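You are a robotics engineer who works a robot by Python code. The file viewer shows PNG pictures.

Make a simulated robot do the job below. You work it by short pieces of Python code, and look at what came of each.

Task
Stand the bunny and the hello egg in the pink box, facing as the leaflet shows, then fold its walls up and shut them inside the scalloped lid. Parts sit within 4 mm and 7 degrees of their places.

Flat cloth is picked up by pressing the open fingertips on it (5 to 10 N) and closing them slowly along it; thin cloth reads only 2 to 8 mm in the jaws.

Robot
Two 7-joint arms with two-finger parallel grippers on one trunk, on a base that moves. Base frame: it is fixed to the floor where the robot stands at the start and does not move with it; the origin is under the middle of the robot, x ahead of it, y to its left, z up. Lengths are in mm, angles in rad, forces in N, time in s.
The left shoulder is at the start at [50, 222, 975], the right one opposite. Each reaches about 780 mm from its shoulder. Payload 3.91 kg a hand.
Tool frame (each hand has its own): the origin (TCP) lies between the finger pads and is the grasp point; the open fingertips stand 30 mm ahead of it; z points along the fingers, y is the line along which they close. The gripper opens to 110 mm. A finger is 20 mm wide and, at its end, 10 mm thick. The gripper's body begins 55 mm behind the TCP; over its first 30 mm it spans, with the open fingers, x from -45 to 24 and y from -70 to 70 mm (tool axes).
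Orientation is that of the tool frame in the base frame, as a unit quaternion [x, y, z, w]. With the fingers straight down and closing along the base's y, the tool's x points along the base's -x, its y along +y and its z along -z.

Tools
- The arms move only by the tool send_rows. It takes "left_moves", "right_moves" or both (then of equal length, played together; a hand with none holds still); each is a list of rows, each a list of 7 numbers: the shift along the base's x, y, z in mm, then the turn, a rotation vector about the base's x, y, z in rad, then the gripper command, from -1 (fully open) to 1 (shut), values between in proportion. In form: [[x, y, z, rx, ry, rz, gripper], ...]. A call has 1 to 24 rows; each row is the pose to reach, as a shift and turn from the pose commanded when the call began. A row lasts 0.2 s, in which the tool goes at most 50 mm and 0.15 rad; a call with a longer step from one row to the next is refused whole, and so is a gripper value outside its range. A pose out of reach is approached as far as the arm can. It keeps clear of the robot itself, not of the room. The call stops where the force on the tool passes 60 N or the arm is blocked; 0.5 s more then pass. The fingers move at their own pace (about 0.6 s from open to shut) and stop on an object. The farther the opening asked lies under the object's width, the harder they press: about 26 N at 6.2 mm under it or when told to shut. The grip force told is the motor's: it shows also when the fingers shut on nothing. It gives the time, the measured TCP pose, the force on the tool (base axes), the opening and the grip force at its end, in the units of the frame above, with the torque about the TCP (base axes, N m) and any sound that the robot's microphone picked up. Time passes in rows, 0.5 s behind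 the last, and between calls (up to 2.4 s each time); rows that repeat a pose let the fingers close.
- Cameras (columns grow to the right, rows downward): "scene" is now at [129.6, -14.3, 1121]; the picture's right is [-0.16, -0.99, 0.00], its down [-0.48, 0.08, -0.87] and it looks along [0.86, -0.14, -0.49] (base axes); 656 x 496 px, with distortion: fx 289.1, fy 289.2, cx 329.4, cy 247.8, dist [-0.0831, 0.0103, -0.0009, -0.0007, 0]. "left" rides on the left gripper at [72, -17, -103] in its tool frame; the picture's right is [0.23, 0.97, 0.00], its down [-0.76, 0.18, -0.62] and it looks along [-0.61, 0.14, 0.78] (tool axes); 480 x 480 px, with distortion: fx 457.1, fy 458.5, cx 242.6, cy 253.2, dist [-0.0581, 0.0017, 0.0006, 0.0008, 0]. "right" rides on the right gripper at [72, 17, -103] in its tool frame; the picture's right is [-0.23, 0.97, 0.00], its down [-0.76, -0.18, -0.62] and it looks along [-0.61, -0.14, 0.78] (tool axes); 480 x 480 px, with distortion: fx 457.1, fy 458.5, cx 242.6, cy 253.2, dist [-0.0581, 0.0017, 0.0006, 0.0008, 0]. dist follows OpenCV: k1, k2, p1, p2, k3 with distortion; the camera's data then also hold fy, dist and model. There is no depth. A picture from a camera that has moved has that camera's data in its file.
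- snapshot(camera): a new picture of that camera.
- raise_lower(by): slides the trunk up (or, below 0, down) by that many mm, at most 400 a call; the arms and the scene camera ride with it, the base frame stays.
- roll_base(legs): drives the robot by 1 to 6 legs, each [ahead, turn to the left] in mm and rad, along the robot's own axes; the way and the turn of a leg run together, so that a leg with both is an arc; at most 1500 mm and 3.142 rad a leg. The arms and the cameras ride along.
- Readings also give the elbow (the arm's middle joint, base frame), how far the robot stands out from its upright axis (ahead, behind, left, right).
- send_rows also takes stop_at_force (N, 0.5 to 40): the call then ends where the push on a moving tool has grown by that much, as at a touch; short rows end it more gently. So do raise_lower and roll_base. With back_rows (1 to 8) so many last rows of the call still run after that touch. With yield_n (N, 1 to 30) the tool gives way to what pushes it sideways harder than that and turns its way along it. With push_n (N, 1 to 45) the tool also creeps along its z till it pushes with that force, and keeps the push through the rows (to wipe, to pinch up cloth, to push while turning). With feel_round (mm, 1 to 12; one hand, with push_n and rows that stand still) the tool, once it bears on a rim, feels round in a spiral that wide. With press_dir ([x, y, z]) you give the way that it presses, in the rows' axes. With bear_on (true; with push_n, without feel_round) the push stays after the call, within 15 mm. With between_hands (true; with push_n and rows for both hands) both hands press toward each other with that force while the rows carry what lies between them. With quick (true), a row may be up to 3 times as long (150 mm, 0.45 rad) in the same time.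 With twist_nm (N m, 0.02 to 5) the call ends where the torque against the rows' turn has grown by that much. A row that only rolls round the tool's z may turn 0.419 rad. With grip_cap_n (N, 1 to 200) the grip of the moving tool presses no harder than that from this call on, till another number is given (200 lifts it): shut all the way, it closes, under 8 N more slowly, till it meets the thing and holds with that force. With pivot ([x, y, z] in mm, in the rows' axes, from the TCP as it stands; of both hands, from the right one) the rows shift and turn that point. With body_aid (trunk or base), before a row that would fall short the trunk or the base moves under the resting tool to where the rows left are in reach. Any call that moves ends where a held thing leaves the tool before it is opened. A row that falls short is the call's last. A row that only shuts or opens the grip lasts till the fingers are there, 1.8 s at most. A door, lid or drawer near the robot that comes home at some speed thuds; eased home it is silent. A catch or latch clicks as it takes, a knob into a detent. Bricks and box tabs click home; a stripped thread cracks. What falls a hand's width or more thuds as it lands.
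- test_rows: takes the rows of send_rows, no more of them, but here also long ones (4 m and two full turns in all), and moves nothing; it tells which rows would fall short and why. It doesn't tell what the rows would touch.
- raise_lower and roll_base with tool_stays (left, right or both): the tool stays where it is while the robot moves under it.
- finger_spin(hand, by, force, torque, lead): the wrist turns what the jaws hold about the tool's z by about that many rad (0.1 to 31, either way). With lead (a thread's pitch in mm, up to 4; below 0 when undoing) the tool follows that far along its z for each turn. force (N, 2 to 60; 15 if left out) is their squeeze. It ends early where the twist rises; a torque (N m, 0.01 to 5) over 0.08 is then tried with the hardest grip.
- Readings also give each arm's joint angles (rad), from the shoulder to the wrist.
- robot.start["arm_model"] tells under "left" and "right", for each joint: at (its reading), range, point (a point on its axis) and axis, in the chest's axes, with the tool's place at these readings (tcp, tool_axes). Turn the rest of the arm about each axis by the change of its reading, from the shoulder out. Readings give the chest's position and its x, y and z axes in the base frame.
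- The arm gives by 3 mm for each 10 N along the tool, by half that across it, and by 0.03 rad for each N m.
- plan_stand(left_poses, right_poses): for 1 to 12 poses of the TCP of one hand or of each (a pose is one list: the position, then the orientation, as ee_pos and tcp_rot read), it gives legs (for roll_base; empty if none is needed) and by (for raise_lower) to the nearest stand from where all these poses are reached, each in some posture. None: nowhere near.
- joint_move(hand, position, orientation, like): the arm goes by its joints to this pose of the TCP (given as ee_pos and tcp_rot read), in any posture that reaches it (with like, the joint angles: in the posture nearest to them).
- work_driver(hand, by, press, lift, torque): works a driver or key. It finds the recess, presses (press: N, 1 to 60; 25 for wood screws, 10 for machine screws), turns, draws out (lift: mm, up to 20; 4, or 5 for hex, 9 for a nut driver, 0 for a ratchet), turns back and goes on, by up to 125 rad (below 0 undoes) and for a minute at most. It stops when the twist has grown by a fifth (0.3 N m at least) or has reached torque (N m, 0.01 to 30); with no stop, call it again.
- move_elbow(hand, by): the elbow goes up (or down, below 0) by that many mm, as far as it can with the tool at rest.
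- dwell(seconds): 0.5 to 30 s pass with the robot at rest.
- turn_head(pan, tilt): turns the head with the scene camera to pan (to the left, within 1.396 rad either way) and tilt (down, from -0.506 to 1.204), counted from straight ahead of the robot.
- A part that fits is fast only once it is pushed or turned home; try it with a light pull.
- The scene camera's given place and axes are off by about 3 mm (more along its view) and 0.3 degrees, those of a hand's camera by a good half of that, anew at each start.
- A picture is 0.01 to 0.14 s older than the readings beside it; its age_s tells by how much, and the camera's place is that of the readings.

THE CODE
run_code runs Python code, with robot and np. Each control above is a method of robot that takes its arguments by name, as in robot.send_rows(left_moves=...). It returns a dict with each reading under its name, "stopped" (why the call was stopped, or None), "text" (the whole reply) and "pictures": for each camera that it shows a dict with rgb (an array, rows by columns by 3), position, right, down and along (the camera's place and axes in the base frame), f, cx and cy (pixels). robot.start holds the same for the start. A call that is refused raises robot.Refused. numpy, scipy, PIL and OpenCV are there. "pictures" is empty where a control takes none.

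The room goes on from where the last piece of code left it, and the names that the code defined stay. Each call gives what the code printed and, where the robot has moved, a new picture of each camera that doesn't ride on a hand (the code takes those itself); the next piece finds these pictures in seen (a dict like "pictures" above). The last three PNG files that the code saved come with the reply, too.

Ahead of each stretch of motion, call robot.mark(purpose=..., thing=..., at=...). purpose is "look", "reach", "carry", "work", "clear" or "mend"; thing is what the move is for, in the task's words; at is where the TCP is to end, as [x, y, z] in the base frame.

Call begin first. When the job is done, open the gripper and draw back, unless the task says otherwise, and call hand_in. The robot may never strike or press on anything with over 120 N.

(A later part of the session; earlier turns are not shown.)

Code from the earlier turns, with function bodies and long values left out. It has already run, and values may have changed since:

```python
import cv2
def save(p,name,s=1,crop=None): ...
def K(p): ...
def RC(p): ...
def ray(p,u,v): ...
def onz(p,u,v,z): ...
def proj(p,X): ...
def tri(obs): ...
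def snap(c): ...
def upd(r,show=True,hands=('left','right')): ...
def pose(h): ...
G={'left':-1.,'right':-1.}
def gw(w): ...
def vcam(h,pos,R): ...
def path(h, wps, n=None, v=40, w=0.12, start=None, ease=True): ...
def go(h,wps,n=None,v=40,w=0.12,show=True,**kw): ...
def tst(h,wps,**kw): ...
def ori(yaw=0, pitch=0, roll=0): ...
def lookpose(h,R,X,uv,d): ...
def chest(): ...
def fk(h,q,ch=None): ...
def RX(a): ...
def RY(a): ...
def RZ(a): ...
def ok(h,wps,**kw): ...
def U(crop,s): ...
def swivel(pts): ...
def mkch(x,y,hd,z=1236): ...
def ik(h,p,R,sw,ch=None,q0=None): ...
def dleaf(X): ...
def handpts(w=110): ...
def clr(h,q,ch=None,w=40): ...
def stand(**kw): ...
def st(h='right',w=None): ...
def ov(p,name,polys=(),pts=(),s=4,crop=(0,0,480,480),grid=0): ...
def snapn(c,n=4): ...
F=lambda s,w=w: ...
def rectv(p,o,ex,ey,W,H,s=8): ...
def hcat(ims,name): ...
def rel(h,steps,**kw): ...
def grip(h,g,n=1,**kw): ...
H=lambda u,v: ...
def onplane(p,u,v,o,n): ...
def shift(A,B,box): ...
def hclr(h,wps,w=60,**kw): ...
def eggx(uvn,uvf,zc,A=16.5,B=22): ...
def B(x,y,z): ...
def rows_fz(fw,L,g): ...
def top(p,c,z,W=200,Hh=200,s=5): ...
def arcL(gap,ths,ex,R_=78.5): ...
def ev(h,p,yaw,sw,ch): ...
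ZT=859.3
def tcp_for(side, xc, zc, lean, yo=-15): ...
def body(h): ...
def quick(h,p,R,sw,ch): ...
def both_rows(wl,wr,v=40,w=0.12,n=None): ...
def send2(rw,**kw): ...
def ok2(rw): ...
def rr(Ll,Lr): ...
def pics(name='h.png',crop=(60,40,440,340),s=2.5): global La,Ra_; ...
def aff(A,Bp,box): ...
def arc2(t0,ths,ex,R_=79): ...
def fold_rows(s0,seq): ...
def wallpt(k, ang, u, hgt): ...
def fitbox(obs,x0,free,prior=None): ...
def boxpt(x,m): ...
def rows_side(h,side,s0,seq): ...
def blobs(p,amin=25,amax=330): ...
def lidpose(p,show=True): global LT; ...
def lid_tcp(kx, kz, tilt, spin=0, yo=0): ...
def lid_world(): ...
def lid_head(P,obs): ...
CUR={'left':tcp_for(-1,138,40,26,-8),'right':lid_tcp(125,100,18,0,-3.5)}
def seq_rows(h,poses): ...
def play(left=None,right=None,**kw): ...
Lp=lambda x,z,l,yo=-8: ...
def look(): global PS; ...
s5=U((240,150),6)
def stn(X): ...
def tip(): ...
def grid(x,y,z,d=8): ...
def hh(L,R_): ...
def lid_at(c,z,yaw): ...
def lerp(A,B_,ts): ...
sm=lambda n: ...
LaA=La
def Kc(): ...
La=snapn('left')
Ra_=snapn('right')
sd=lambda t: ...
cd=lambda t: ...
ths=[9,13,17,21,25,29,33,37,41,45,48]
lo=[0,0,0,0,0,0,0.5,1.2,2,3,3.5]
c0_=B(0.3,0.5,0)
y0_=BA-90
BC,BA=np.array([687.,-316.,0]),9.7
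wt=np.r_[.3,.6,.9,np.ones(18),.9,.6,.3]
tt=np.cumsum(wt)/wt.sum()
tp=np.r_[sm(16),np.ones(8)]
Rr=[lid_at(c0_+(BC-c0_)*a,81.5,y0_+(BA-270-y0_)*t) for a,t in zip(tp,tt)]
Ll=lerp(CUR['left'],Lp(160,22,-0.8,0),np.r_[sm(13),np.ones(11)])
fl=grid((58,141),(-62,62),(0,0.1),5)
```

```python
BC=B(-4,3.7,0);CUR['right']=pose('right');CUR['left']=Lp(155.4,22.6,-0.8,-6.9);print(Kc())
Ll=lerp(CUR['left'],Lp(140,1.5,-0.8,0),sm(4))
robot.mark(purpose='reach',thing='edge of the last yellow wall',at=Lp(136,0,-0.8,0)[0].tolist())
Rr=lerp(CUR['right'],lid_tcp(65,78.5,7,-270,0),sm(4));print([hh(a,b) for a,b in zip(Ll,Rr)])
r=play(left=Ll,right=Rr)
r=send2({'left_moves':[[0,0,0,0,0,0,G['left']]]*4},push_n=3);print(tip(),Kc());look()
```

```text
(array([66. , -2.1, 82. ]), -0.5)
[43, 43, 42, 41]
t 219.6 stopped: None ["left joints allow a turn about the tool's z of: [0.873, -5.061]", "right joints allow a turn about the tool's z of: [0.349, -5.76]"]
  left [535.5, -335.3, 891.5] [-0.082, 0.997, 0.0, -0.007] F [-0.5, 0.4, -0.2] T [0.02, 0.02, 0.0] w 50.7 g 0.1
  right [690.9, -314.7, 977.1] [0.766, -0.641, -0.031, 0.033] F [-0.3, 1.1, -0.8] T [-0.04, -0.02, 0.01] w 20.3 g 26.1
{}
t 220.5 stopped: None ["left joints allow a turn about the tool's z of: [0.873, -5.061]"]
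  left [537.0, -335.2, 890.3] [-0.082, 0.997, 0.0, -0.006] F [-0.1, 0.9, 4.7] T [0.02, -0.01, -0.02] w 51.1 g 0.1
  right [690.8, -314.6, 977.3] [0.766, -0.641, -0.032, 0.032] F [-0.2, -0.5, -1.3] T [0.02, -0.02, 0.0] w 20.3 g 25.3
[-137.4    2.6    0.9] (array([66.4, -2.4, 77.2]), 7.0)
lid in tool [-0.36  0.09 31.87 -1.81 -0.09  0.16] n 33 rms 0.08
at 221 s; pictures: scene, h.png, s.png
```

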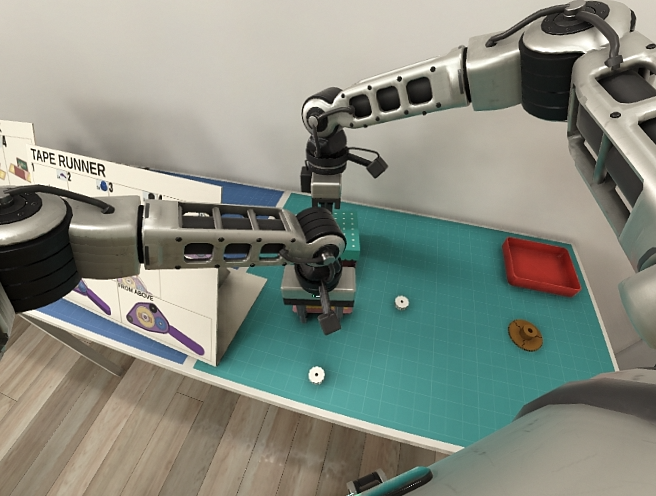

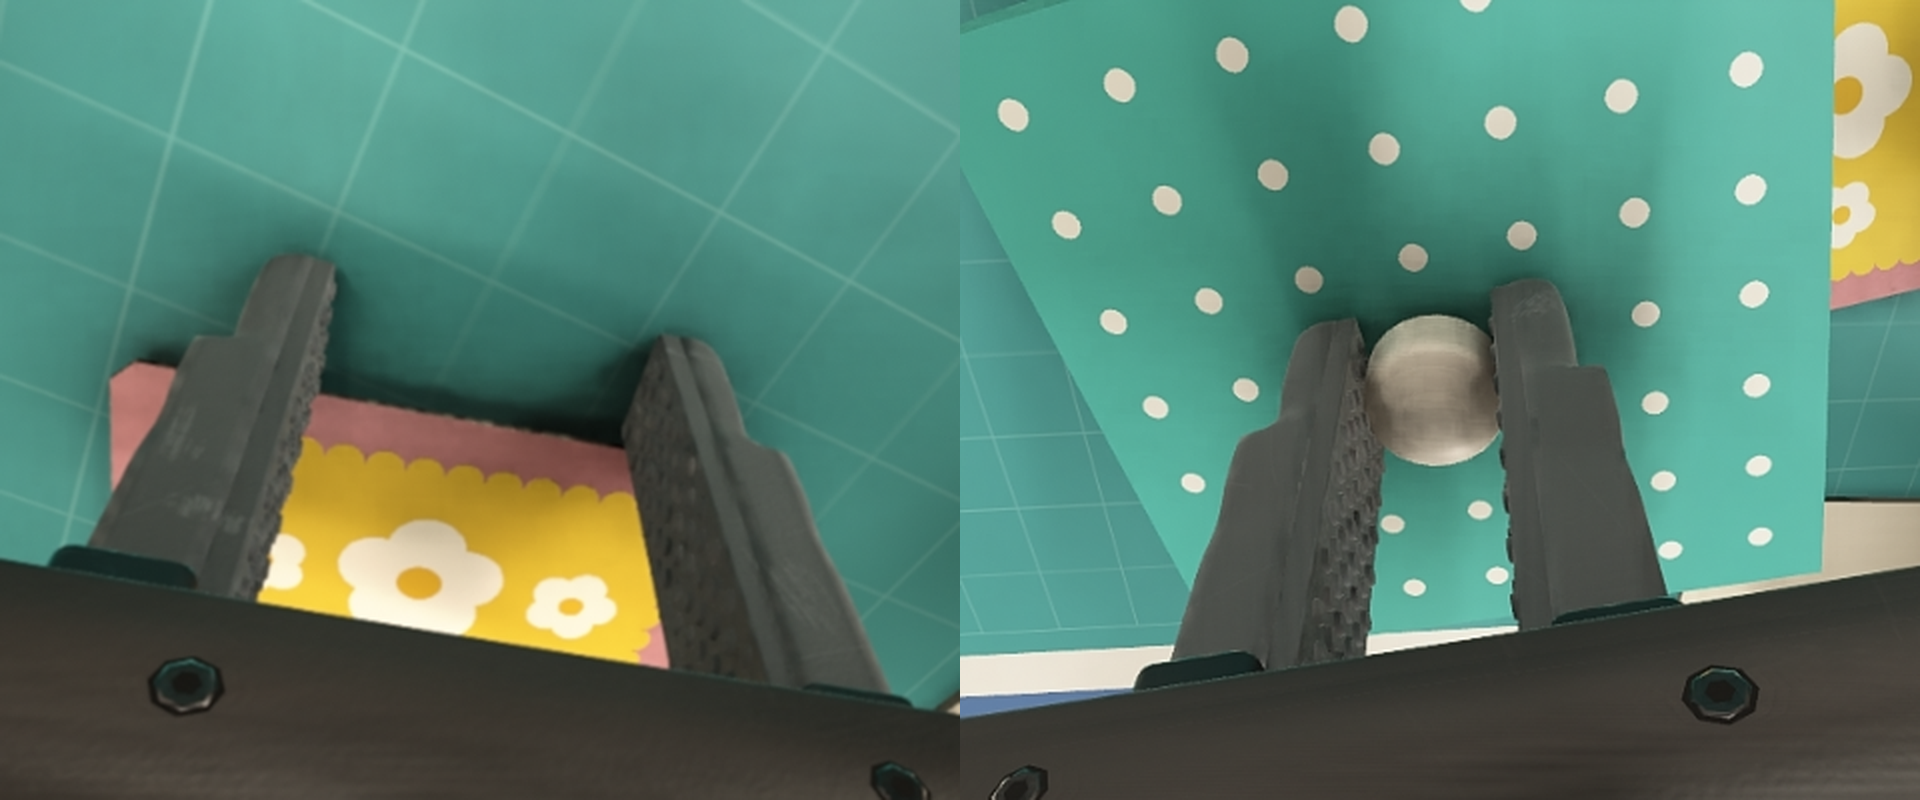

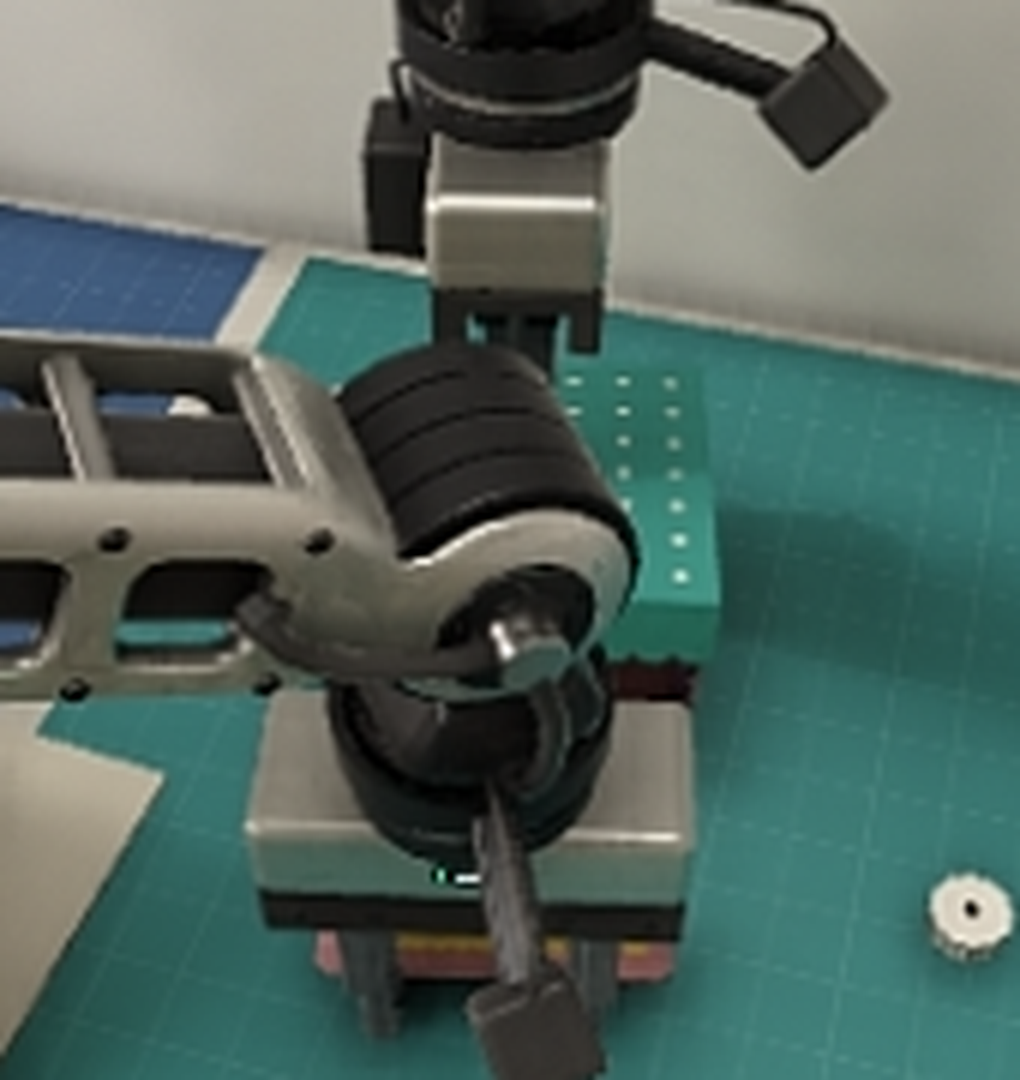

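```python
def flowers(p,show=True):
    a=np.asarray(p['rgb']).astype(float);m=((a[...,0]-a[...,2])>0.45*a[...,0])&(a[...,1]>0.6*a[...,0])&(a[...,0]>60)
    n,lab,stt,cen=cv2.connectedComponentsWithStats(m.astype(np.uint8),connectivity=4)
    return [(cen[i].round(1),int(stt[i,4])) for i in range(1,n) if 25<stt[i,4]<450]
print(flowers(La),flowers(Ra_),flowers(LaA))
# flap model from the pinned picture: scale so that the width is 114
P=np.array([stn(onz(LaA,*H(*uv),ZT+3.5)) for uv in[(140,269),(165,252),(798,379),(811,405),(451,486),(604,513)]]);print((P-P[4])*114/np.linalg.norm(P[3]-P[0]))
obs=[(La,np.array(H(110,380)),('f',-131.7,-57,0)),(La,np.array(H(137,363)),('f',-136,-52.7,0)),(La,np.array(H(419,582)),('f',-97.1,0,0)),(La,np.array(H(571,606)),('f',-97.1,30.5,0)),
 (Ra_,np.array(H(1846-960,95)),('f',-97.1,0,0)),(Ra_,np.array(H(1842-960,214)),('f',-97.1,30.5,0))]
x=fitbox(obs[:4],[*BC[:2],ZT+3,BA,0,0,90,90,0,90],[0,1,2,3,4]);print(stn(boxpt(x,('f',-136,0,0))),stn(boxpt(x,('f',-97,0,0))))
for i in(2,3): X,e=tri([(La,*obs[i][1]),(Ra_,*obs[i+2][1])]);print(stn(X),e)
p,R=pose('left');print([stn(onplane(La,*H(*uv),p+R.apply([-10,0,0]),R.apply([1,0,0]))) for uv in[(322,395),(624,450),(137,363)]])
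```

```text
[(array([209.1, 291.2]), 286), (array([284.9, 302.8]), 77)] [(array([443.2,  46.9]), 212), (array([440.3, 107.1]), 53)] [(array([105.4, 161. ]), 310), (array([372.9, 211. ]), 36), (array([225.2, 242.6]), 294), (array([301.4, 256.4]), 79)]
[[-39.061 -53.913   0.   ]
 [-42.723 -49.64    0.   ]
 [-34.789  55.439   0.   ]
 [-29.805  59.711   0.   ]
 [  0.      0.      0.   ]
 [  2.34   30.415   0.   ]]
xyz [ 680.5 -312.   857.8] yaw,pitch,roll [10.2  3.1  0. ] walls [90. 90.  0. 90.] rms 0.16
[-137.5    0.     6. ] [-98.5   0.4   3.9]
[-99.8   0.4   5.3] [0.3, 0.3]
[-99.9  30.6   4.8] [0.1, 0.1]
[array([-137.5,  -22.8,    5.9]), array([-137.3,   29.2,    4.4]), array([-137.7,  -52.3,    7.1])]
at 221 s; pictures: none, as the robot has not moved
```

```python
Rr=[lid_tcp(a,b,c,-270,y) for a,b,c,y in[(64.5,78.2,8.2,0.2),(63.5,77.5,10.6,0.6),(62.2,76.6,13,1),(61.1,75.8,14.7,1.3),(60.6,75.3,15.5,1.5),(60.6,75.3,15.5,1.5),(60.6,75.3,15.5,1.5)]]
robot.mark(purpose='work',thing='scalloped lid, tilted to take the last yellow wall',at=Rr[-1][0].tolist())
r=play(right=Rr);look();print(Kc(),tip(),flowers(La))
```

```text
t 222.0 stopped: None ["right joints allow a turn about the tool's z of: [0.524, -5.585]"]
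  left [537.0, -335.2, 890.3] [-0.082, 0.997, 0.0, -0.006] F [-0.5, 1.6, 4.6] T [-0.03, -0.01, -0.01] w 51.1 g 0.1
  right [692.5, -312.5, 984.4] [0.759, -0.64, -0.078, 0.091] F [0.2, 0.5, 1.1] T [0.0, -0.06, 0.02] w 20.3 g 25.8
{'left_mean force': [-1.01, 0.84, 4.41], 'right_mean force': [0.18, 0.26, 0.01]}
lid in tool [-0.35  0.08 31.88 -1.79 -0.1   0.16] n 33 rms 0.07
(array([61.7, -0.8, 76.1]), 15.6) [-137.4    2.6    0.9] [(array([138.4, 272.9]), 57), (array([214.6, 285.4]), 281), (array([289.1, 298.3]), 77)]
at 222 s; pictures: scene, h.png, s.png
```

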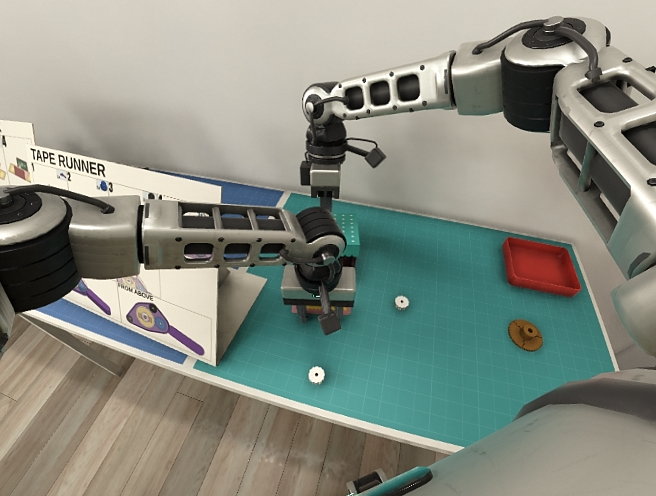

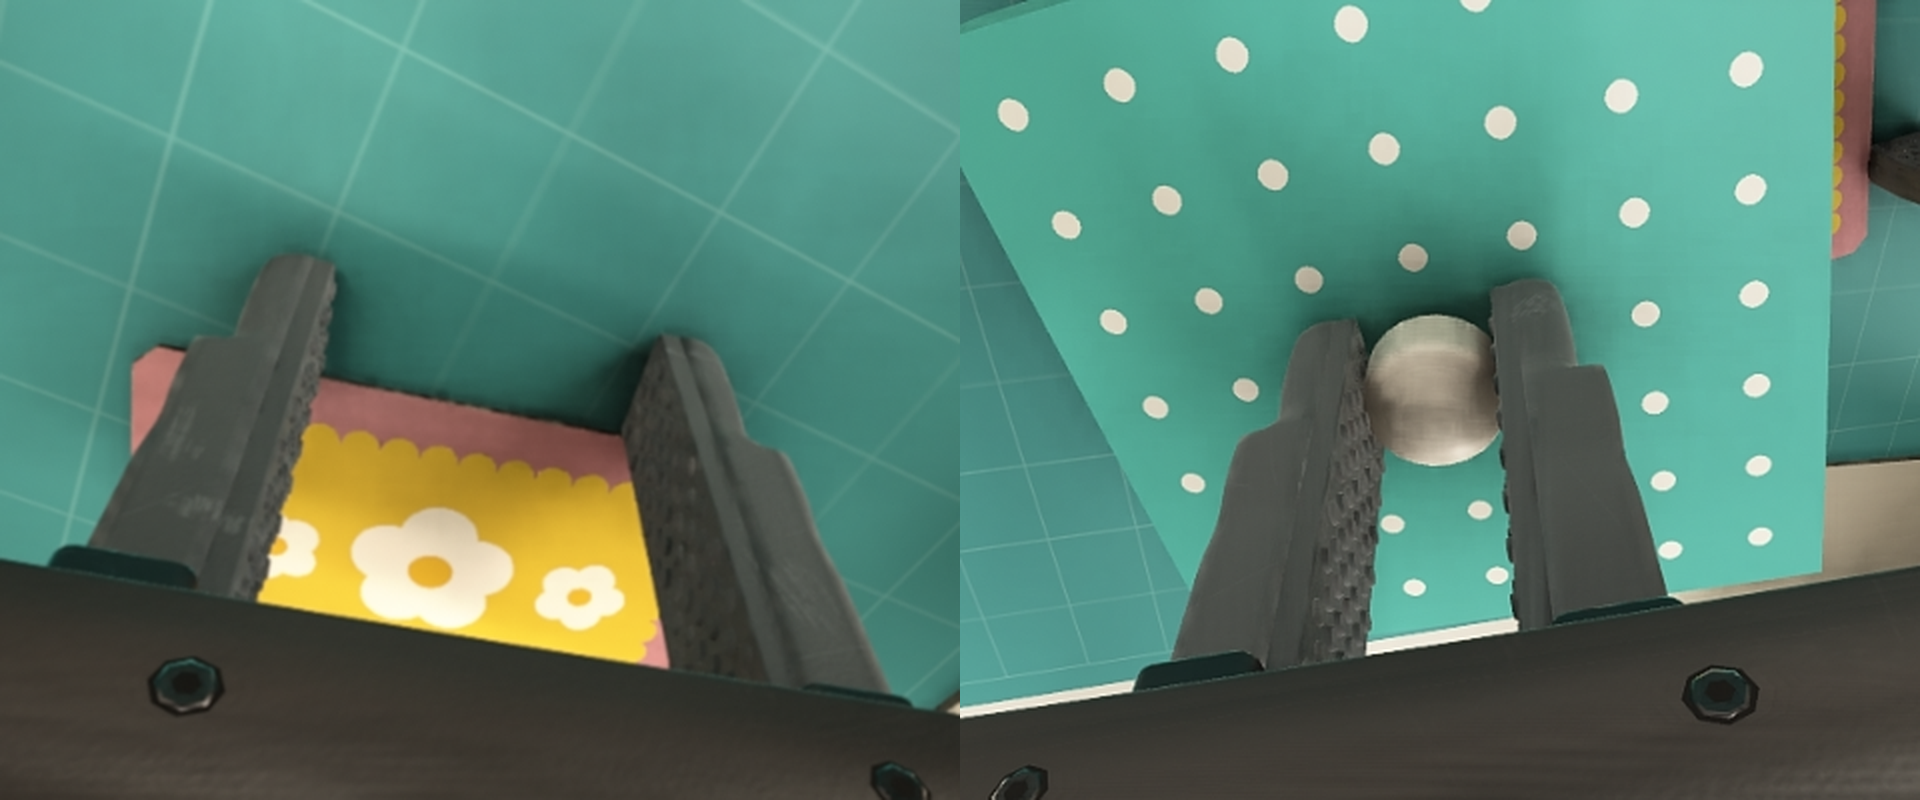

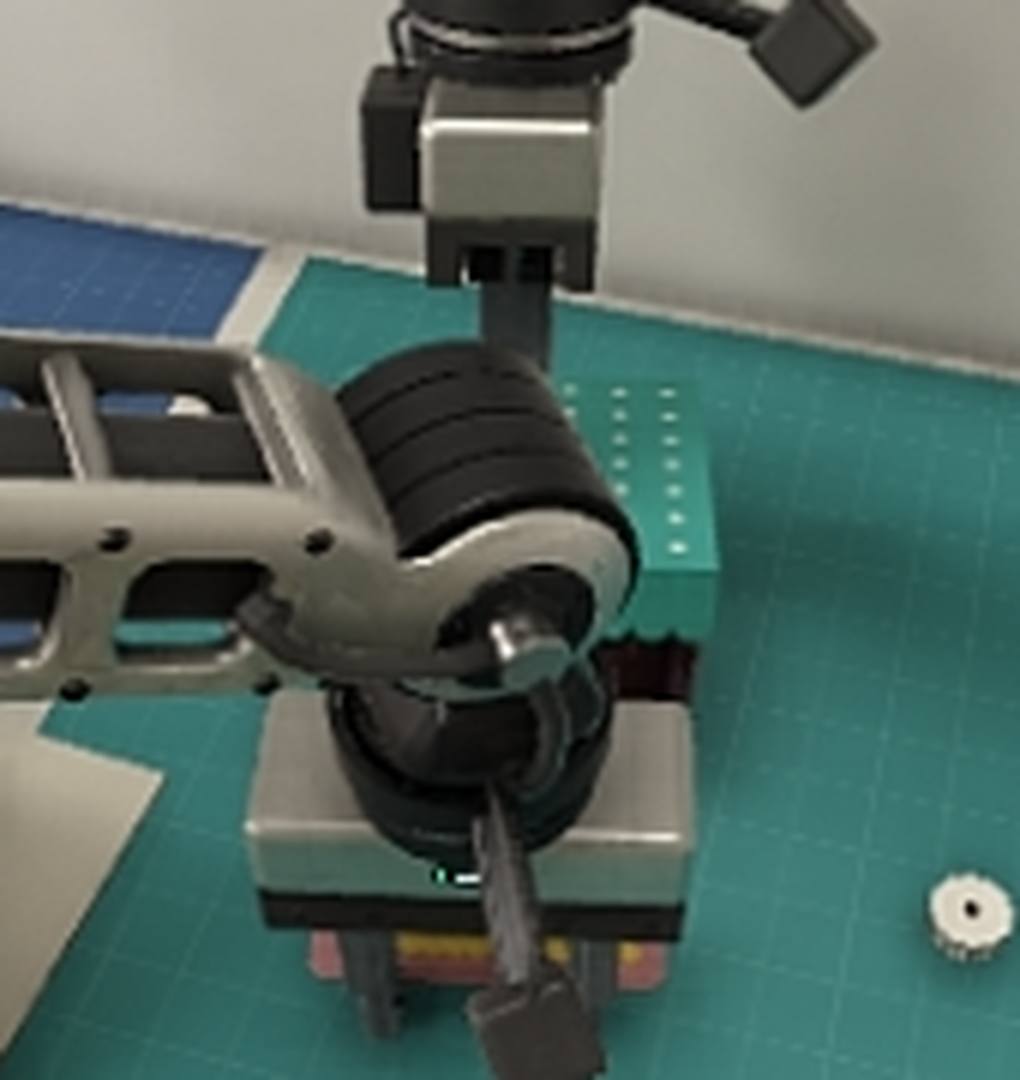

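```python
print('R side edge',stn(onz(Ra_,*H(1835-960,258),ZT+2)),'edge',stn(onz(Ra_,*H(1872-960,100),ZT+2)),'L flower',stn(onz(La,214.6,285.4,ZT+2)))
fx=RZ(BA).apply([1,0,0]);CUR['left']=Lp(136,0,-0.8,0)
Rr=[lid_tcp(60.6,z,15.5,-270,y) for z,y in[(74.7,1.9),(74.1,2.3),(73.6,2.6),(73.2,2.8),(73.2,2.8),(73.2,2.8),(73.2,2.8)]]
Ll=[Lp(136-d,z,-0.8,0) for d,z in[(0.5,0),(1.5,0.1),(2.6,0.2),(3.7,0.3),(4.5,0.4),(4.5,0.4),(4.5,0.4)]]
robot.mark(purpose='work',thing='last yellow wall, folded up',at=Lp(56,63,32,0)[0].tolist())
r=play(left=Ll,right=Rr);La=snapn('left');Ra_=snapn('right');lidpose(Ra_);print(Kc(),tip(),flowers(La));save(La,'a.png',5,(140,150,340,260));save(Ra_,'b.png',6,(420,0,480,150))
```

```text
R side edge [-126.9   58.6    2. ] edge [-137.2   15.2    2. ] L flower [-100.     2.2    2. ]
t 223.5 stopped: None ["left joints allow a turn about the tool's z of: [0.873, -5.061]", "right joints allow a turn about the tool's z of: [0.524, -5.585]"]
  left [538.7, -334.1, 890.0] [-0.083, 0.996, -0.001, -0.007] F [-4.6, -0.7, 2.9] T [-0.07, 0.07, 0.04] w 50.9 g 0.2
  right [691.1, -309.7, 981.6] [0.759, -0.64, -0.077, 0.09] F [0.7, -1.0, 3.0] T [0.01, -0.2, 0.0] w 20.3 g 25.5
{'left_mean force': [-4.04, 0.19, 3.24], 'right_mean force': [0.97, -0.79, 2.1]}
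lid in tool [-0.3  -0.02 31.84 -1.26  0.27  0.29] n 33 rms 0.11
(array([61.2,  2.2, 74. ]), 14.9) [-135.7    3.4    0.6] [(array([138.4, 273. ]), 66), (array([215. , 285.7]), 282), (array([289.7, 298.5]), 77)]
at 224 s; pictures: scene, a.png, b.png
```

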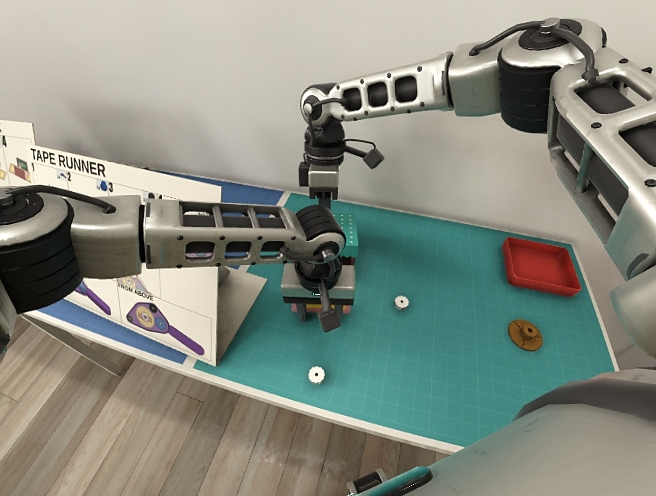

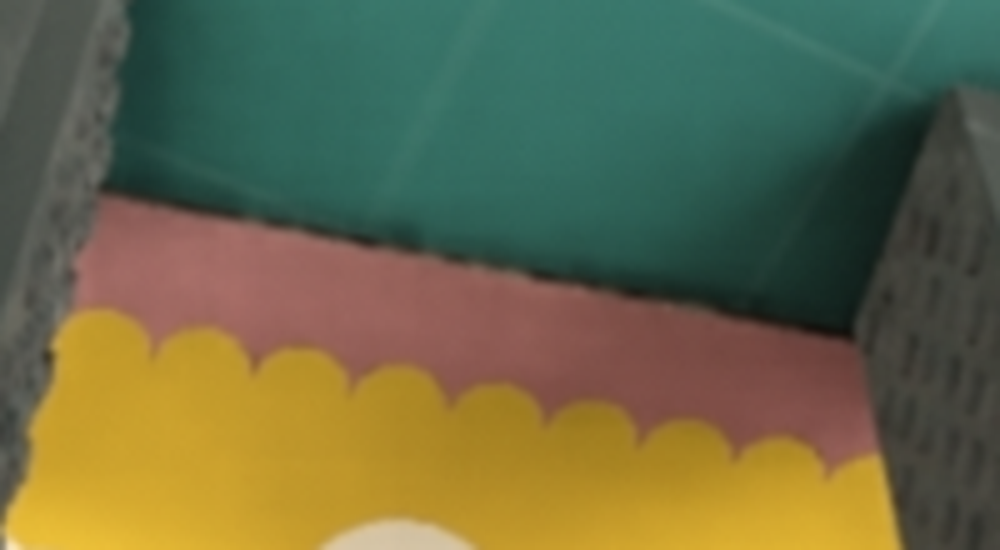

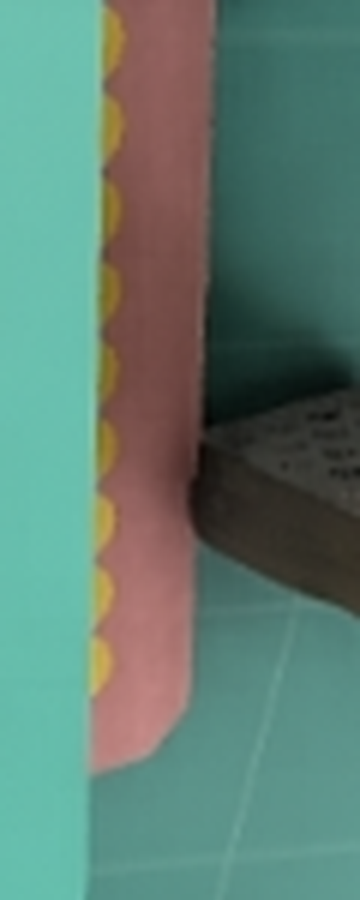

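```python
r=send2({'left_moves':rows_fz(fx,[(1.2,0),(2.2,0.1),(2.8,0.5),(2.8,0.5),(2.8,0.5)],G['left'])});print({k:v for k,v in r.items() if 'mean' in k},tip())
La=snapn('left');fl_=flowers(La);print(fl_)
if r['right_mean force'][0]>2.6 and abs(max(fl_,key=lambda a:a[1])[0][1]-285.7)<1.5:
    r=send2({'left_moves':rows_fz(fx,[(0.4,0.7),(0.7,1.8),(1.0,3.6),(1.3,6),(1.7,9)],G['left'])});print(tip())
La=snapn('left');Ra_=snapn('right');lidpose(Ra_);print(Kc(),flowers(La));save(La,'a.png',2.5,(40,100,440,360))
```

```text
t 224.6 stopped: None ["left joints allow a turn about the tool's z of: [0.873, -5.061]"]
  left [540.7, -334.8, 889.2] [-0.083, 0.996, -0.001, -0.008] F [-5.7, 0.8, 2.8] T [-0.04, 0.1, 0.06] w 50.9 g 0.1
  right [692.6, -309.2, 980.7] [0.759, -0.64, -0.076, 0.089] F [3.5, -0.4, 1.4] T [0.02, -0.26, 0.01] w 20.2 g 25.8
{'left_mean force': [-5.03, -0.2, 3.01], 'right_mean force': [2.8, 0.33, 0.58]} [-133.9    2.4   -0.3]
[(array([285.8, 218.8]), 26), (array([138.6, 273.1]), 65), (array([214.9, 285.7]), 288), (array([289.7, 298.6]), 81)]
t 225.9 stopped: None ["left joints allow a turn about the tool's z of: [0.873, -5.061]"]
  left [542.2, -333.8, 898.6] [-0.083, 0.996, 0.0, -0.008] F [-2.6, 0.2, -0.2] T [0.0, 0.09, 0.0] w 50.9 g 0.3
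  right [693.1, -309.1, 980.7] [0.759, -0.64, -0.076, 0.089] F [3.9, 0.7, 0.7] T [0.0, -0.26, 0.02] w 20.2 g 26.1
[-132.2    3.2    9.1]
lid in tool [-0.29 -0.3  31.54  0.3   0.29  0.23] n 33 rms 0.11
(array([64.2,  2.4, 75.1]), 13.1) [(array([140.5, 267.4]), 50), (array([215.4, 279.8]), 259), (array([289. , 292.5]), 73)]
at 226 s; pictures: scene, a.png
```

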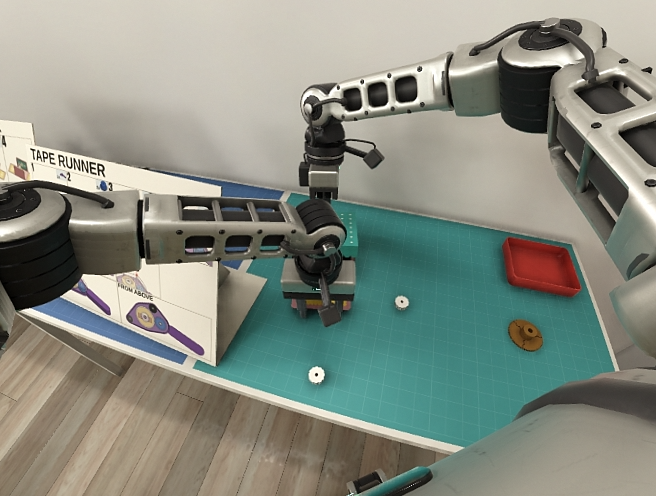

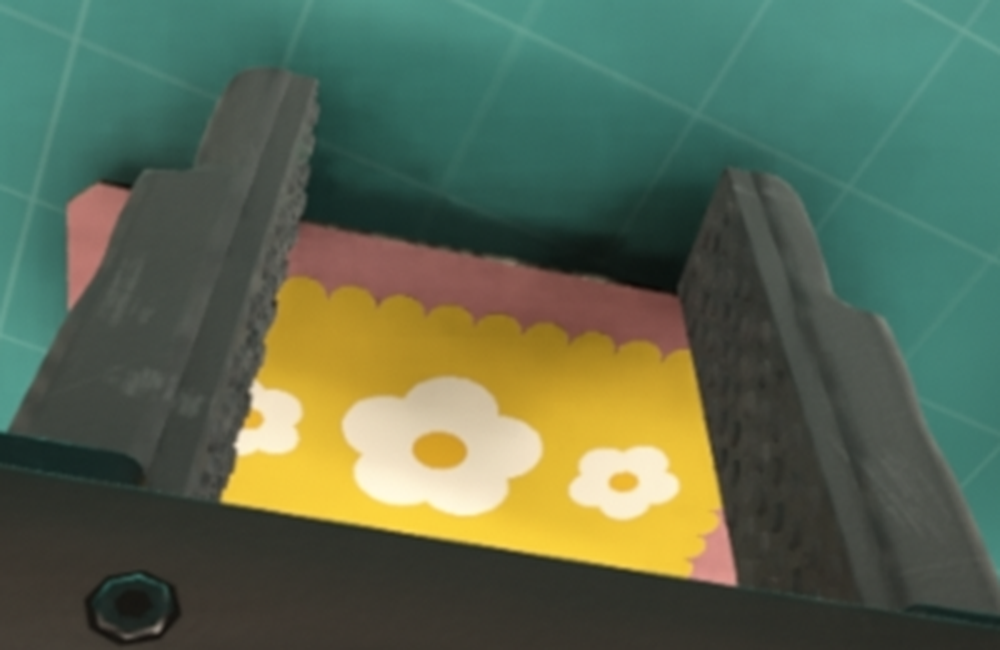

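```python
ex=[0.2,0.5,0.9,1.3,1.7,2,2,2,2,2,2]
r=send2({'left_moves':rows_fz(fx,[(78*(cd(6)-cd(t))+e,78*(sd(t)-sd(6))-l) for t,e,l in zip(ths,ex,lo)],G['left']),
         'right_moves':rows_fz(fx,[(0,-min(1.2,0.25*(i+1))) for i in range(len(ths))],1)});print(tip());look();print(Kc())
```

```text
t 228.4 stopped: None ["left joints allow a turn about the tool's z of: [0.873, -5.061]", "right joints allow a turn about the tool's z of: [0.524, -5.585]"]
  left [569.9, -328.6, 944.6] [-0.084, 0.996, 0.0, -0.007] F [-0.7, -0.3, 0.8] T [0.01, 0.01, 0.03] w 50.9 g 0.2
  right [691.3, -309.9, 978.6] [0.759, -0.64, -0.078, 0.091] F [1.8, 0.7, 1.6] T [0.01, -0.23, -0.01] w 20.3 g 26.0
[-104.     3.6   55.2]
lid in tool [-0.29 -0.44 31.38  1.23  0.31  0.22] n 33 rms 0.1
(array([62.4,  1.9, 73.8]), 12.5)
at 228 s; pictures: scene, h.png, s.png
```

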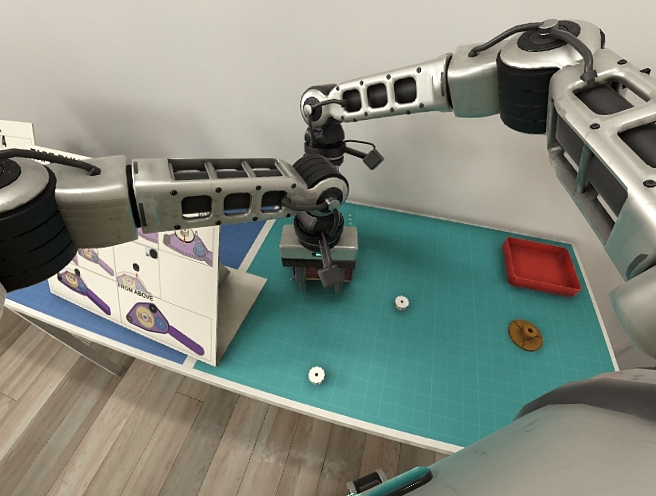

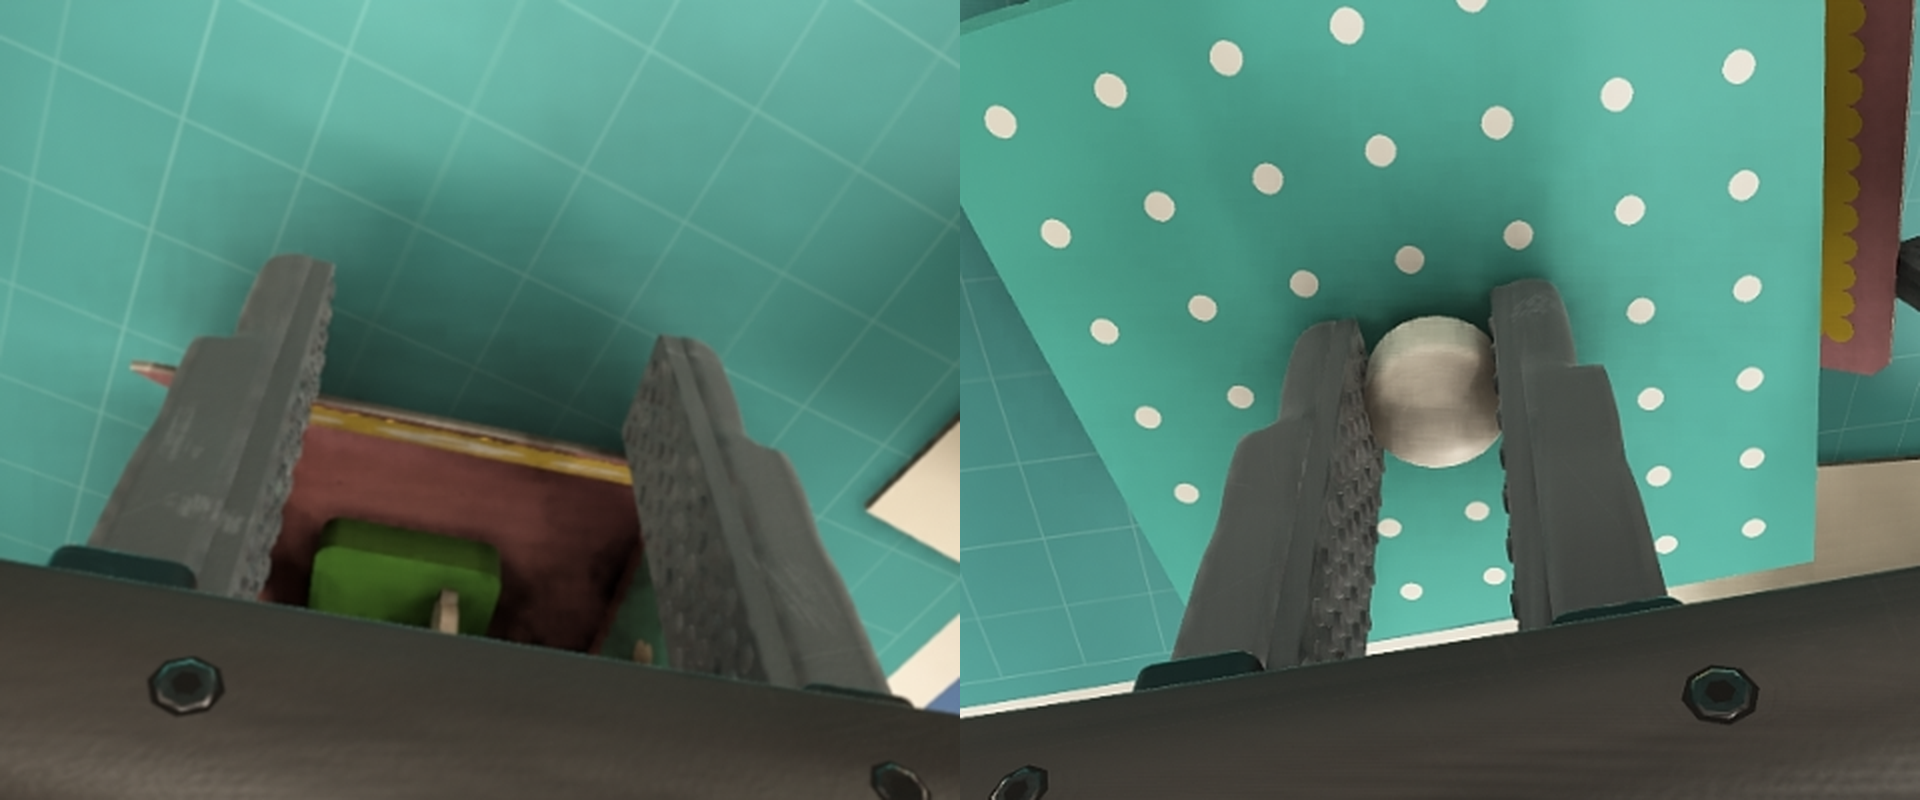

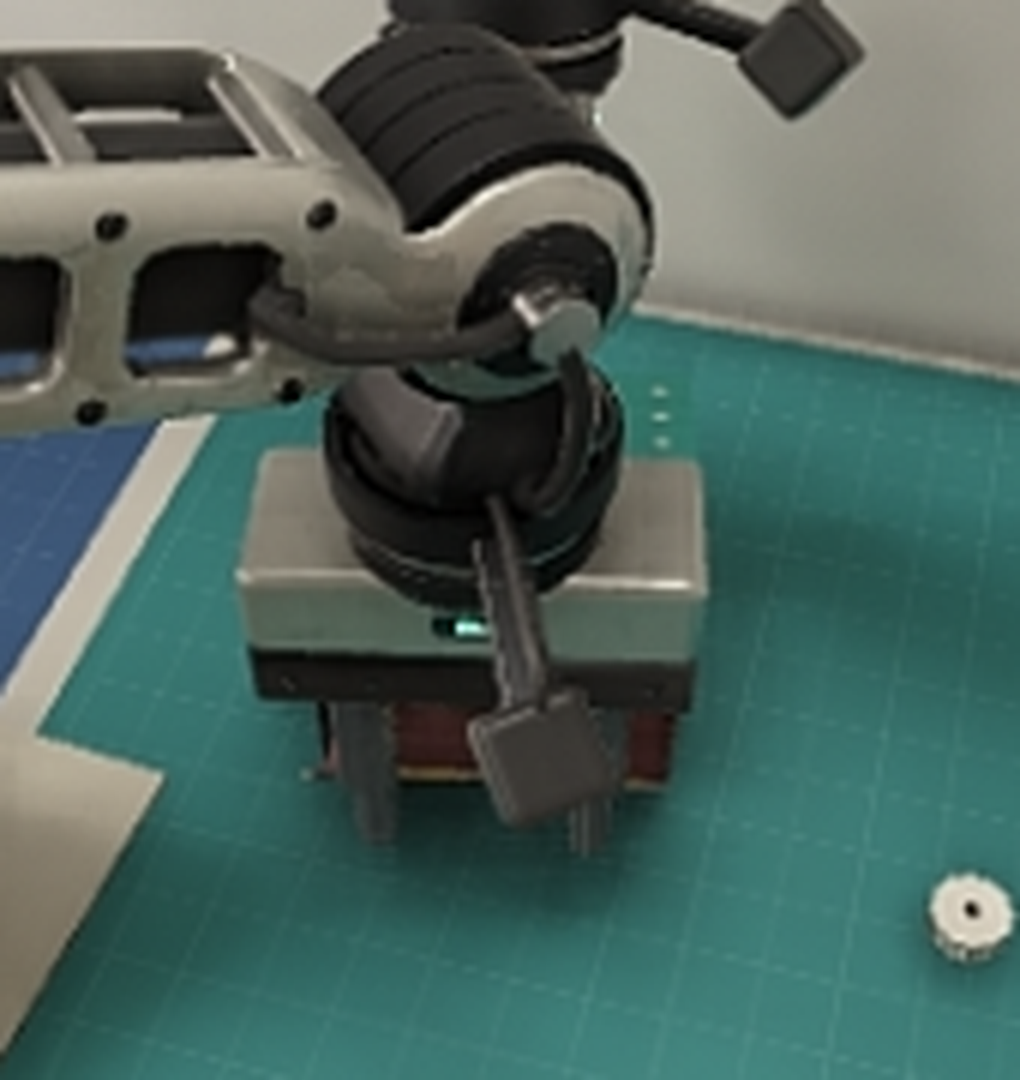

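```python
hg=np.array([stn(onz(La,*H(312,424),ZT+1.5)),stn(onz(La,*H(632,485),ZT+1.5))]);print('hinge',hg)
p,R=pose('left');wc=stn(onplane(Ra_,*H(1888-960,363),p+R.apply([-10.8,0,0]),R.apply([1,0,0])));print('corner',wc)
dx_=hg[:,0].mean()+58;tx=tip()[0]
BC=B(dx_,2.5,0);CUR['right']=pose('right');CUR['left']=Lp(-(tx-dx_),55,-0.8,0.5);k,tl=Kc();print(k,tl,dx_)
zc_=k[2]+(k[0]-55)*np.tan(np.radians(tl));kx=k[0]+1.8;kz=zc_-(kx-55)*np.tan(np.radians(15))-0.1;print(zc_,kx,kz)
Ll=[Lp(*a,0) for a in[(101,58,1.5),(94.5,61,6),(87,62.5,11),(80,63,16),(73,63.5,21),(67,63.5,25.5),(62.5,63,29),(60,63,31),(59,63,32)]]
Rr=lerp(CUR['right'],lid_tcp(kx,kz,15,-270,0),[.15,.5,.85,1,1,1,1,1,1])
print([hh(a,b) for a,b in zip(Ll,Rr)])
if abs(dx_-2)<2.5:
    r=play(left=Ll,right=Rr);look();print(Kc(),tip())
```

```text
hinge [[-57.2 -26.4   1.5]
 [-57.1  55.5   1.5]]
corner [-103.1   56.1   58.2]
[61.6 -0.6 73.8] 12.5 0.8499999999999943
75.2631847734434 63.4 72.91241155702197
[20, 26, 32, 36, 39, 43, 45, 47, 48]
t 230.5 stopped: None ["left joints allow a turn about the tool's z of: [1.745, -5.236]", "right joints allow a turn about the tool's z of: [0.524, -5.585]"]
  left [602.1, -326.1, 942.8] [-0.081, 0.957, 0.026, 0.276] F [-0.3, -1.0, 0.0] T [-0.01, 0.0, -0.03] w 50.9 g 0.1
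  right [694.5, -309.1, 981.4] [0.758, -0.638, -0.092, 0.104] F [1.0, -0.3, 1.8] T [-0.07, -0.1, 0.01] w 20.3 g 26.3
{}
lid in tool [-0.25 -0.44 31.39  1.25  0.53  0.23] n 33 rms 0.09
(array([63.1, -0.2, 74.6]), 14.7) [-57.8  -1.7  63.4]
at 231 s; pictures: scene, h.png, s.png
```

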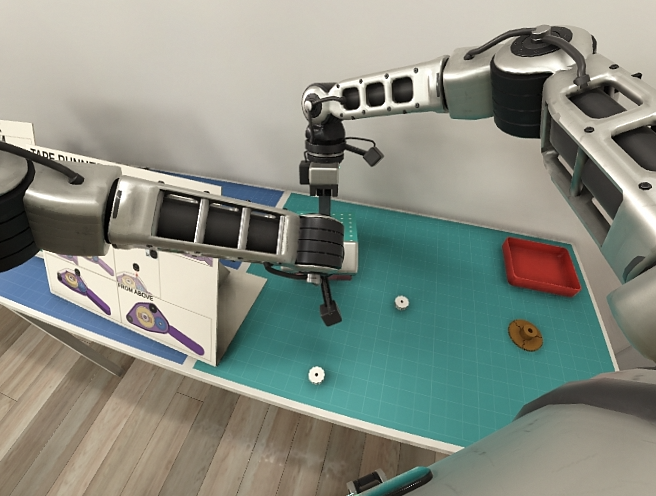

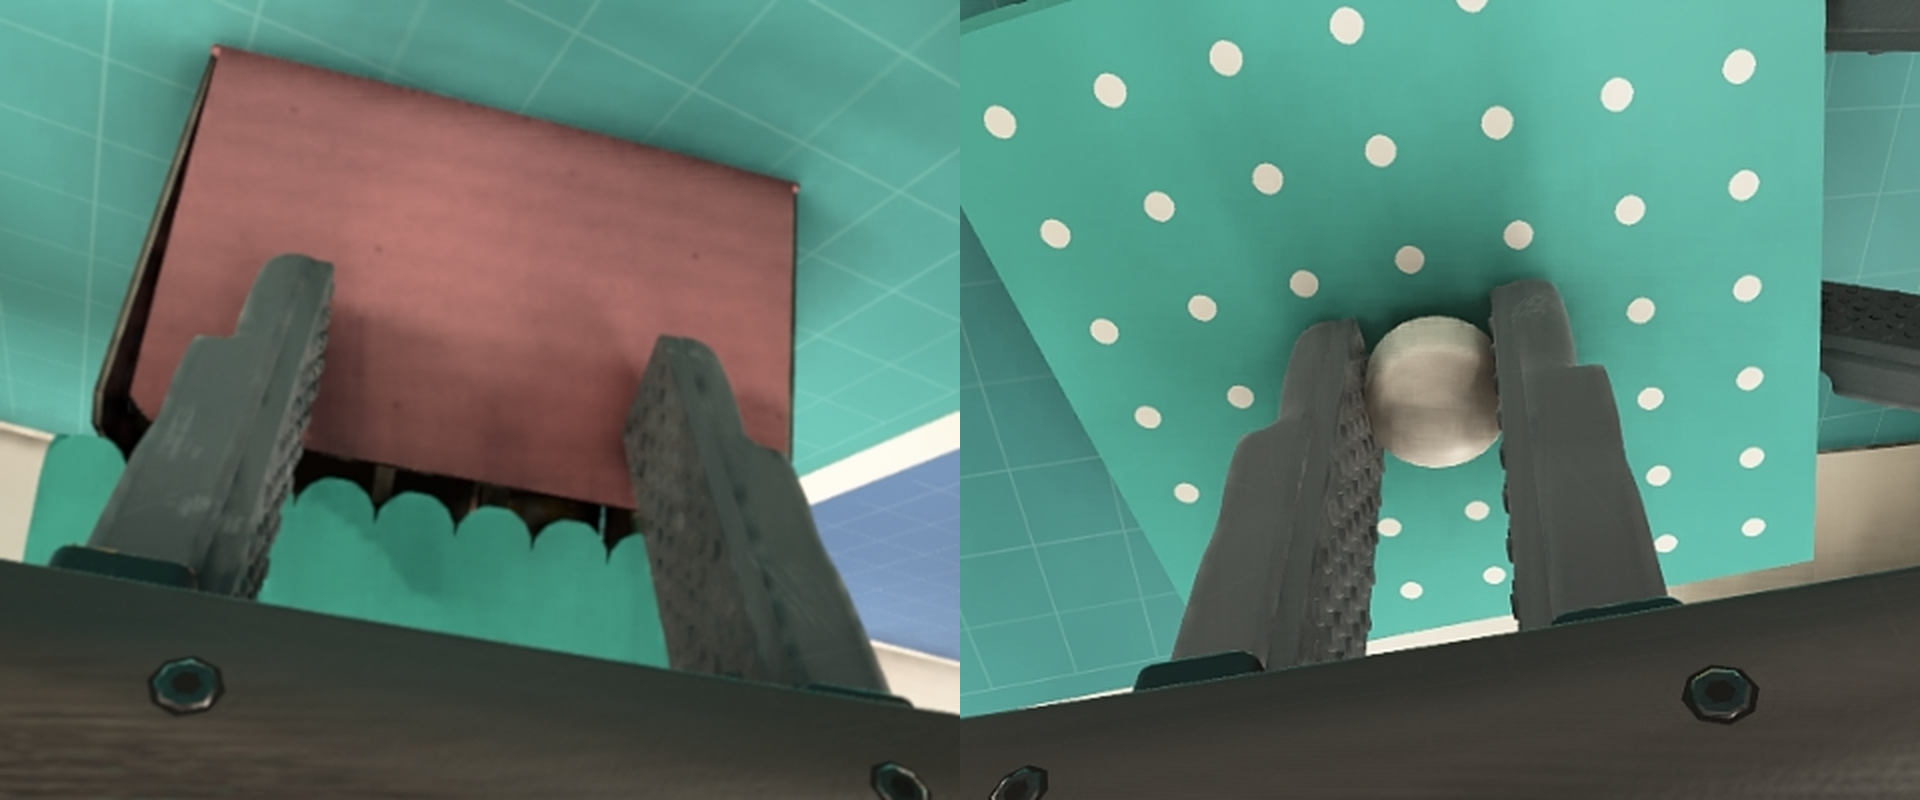

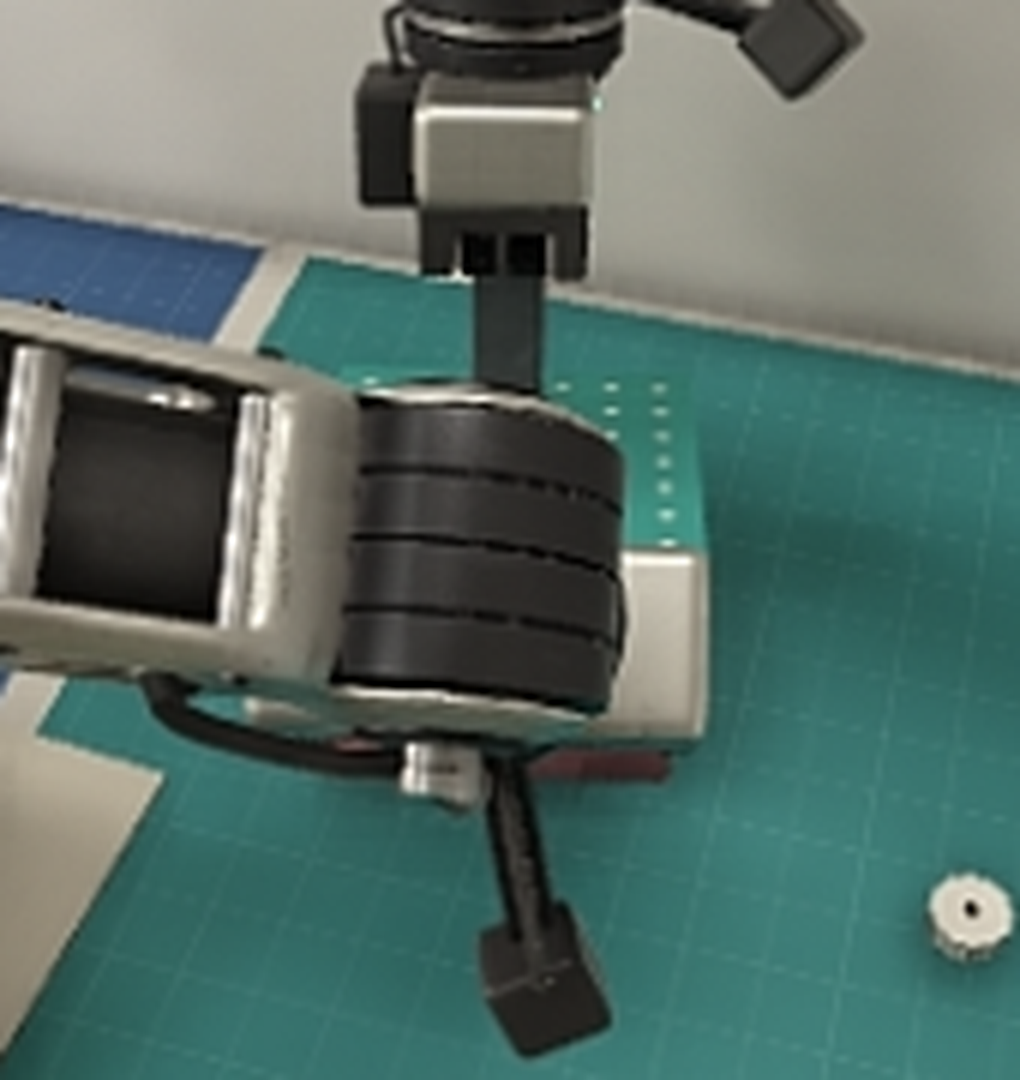

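```python
Rr=[lid_tcp(a,b,c,-270,y) for a,b,c,y in[(63.2,73.3,13.7,1),(62.9,73.8,11.5,2),(62.6,74.4,9.2,2.3),(62.4,75,7.5,2.3)]]
Ll=[Lp(*a,0) for a in[(58.7,61,32),(58.4,57.5,32),(58.4,53.5,32),(58.7,50.5,32)]]
robot.mark(purpose='work',thing='scalloped lid, shut over all four walls',at=lid_tcp(62,75,0,-270)[0].tolist())
r=play(left=Ll,right=Rr);look();print(Kc(),tip())
```

```text
t 231.8 stopped: None ["left joints allow a turn about the tool's z of: [1.745, -5.061]", "right joints allow a turn about the tool's z of: [0.524, -5.585]"]
  left [602.2, -325.2, 929.5] [-0.082, 0.957, 0.027, 0.275] F [-0.7, -0.5, -0.5] T [0.0, -0.02, 0.03] w 50.9 g 0.0
  right [688.7, -308.6, 976.3] [0.764, -0.64, -0.054, 0.055] F [0.8, 0.7, 0.4] T [-0.01, -0.11, 0.01] w 20.3 g 25.9
{}
lid in tool [-0.21 -0.43 31.41  1.31  0.87  0.25] n 33 rms 0.1
(array([63. ,  1.4, 76.3]), 7.5) [-57.6  -0.8  50.1]
at 232 s; pictures: scene, h.png, s.png
```

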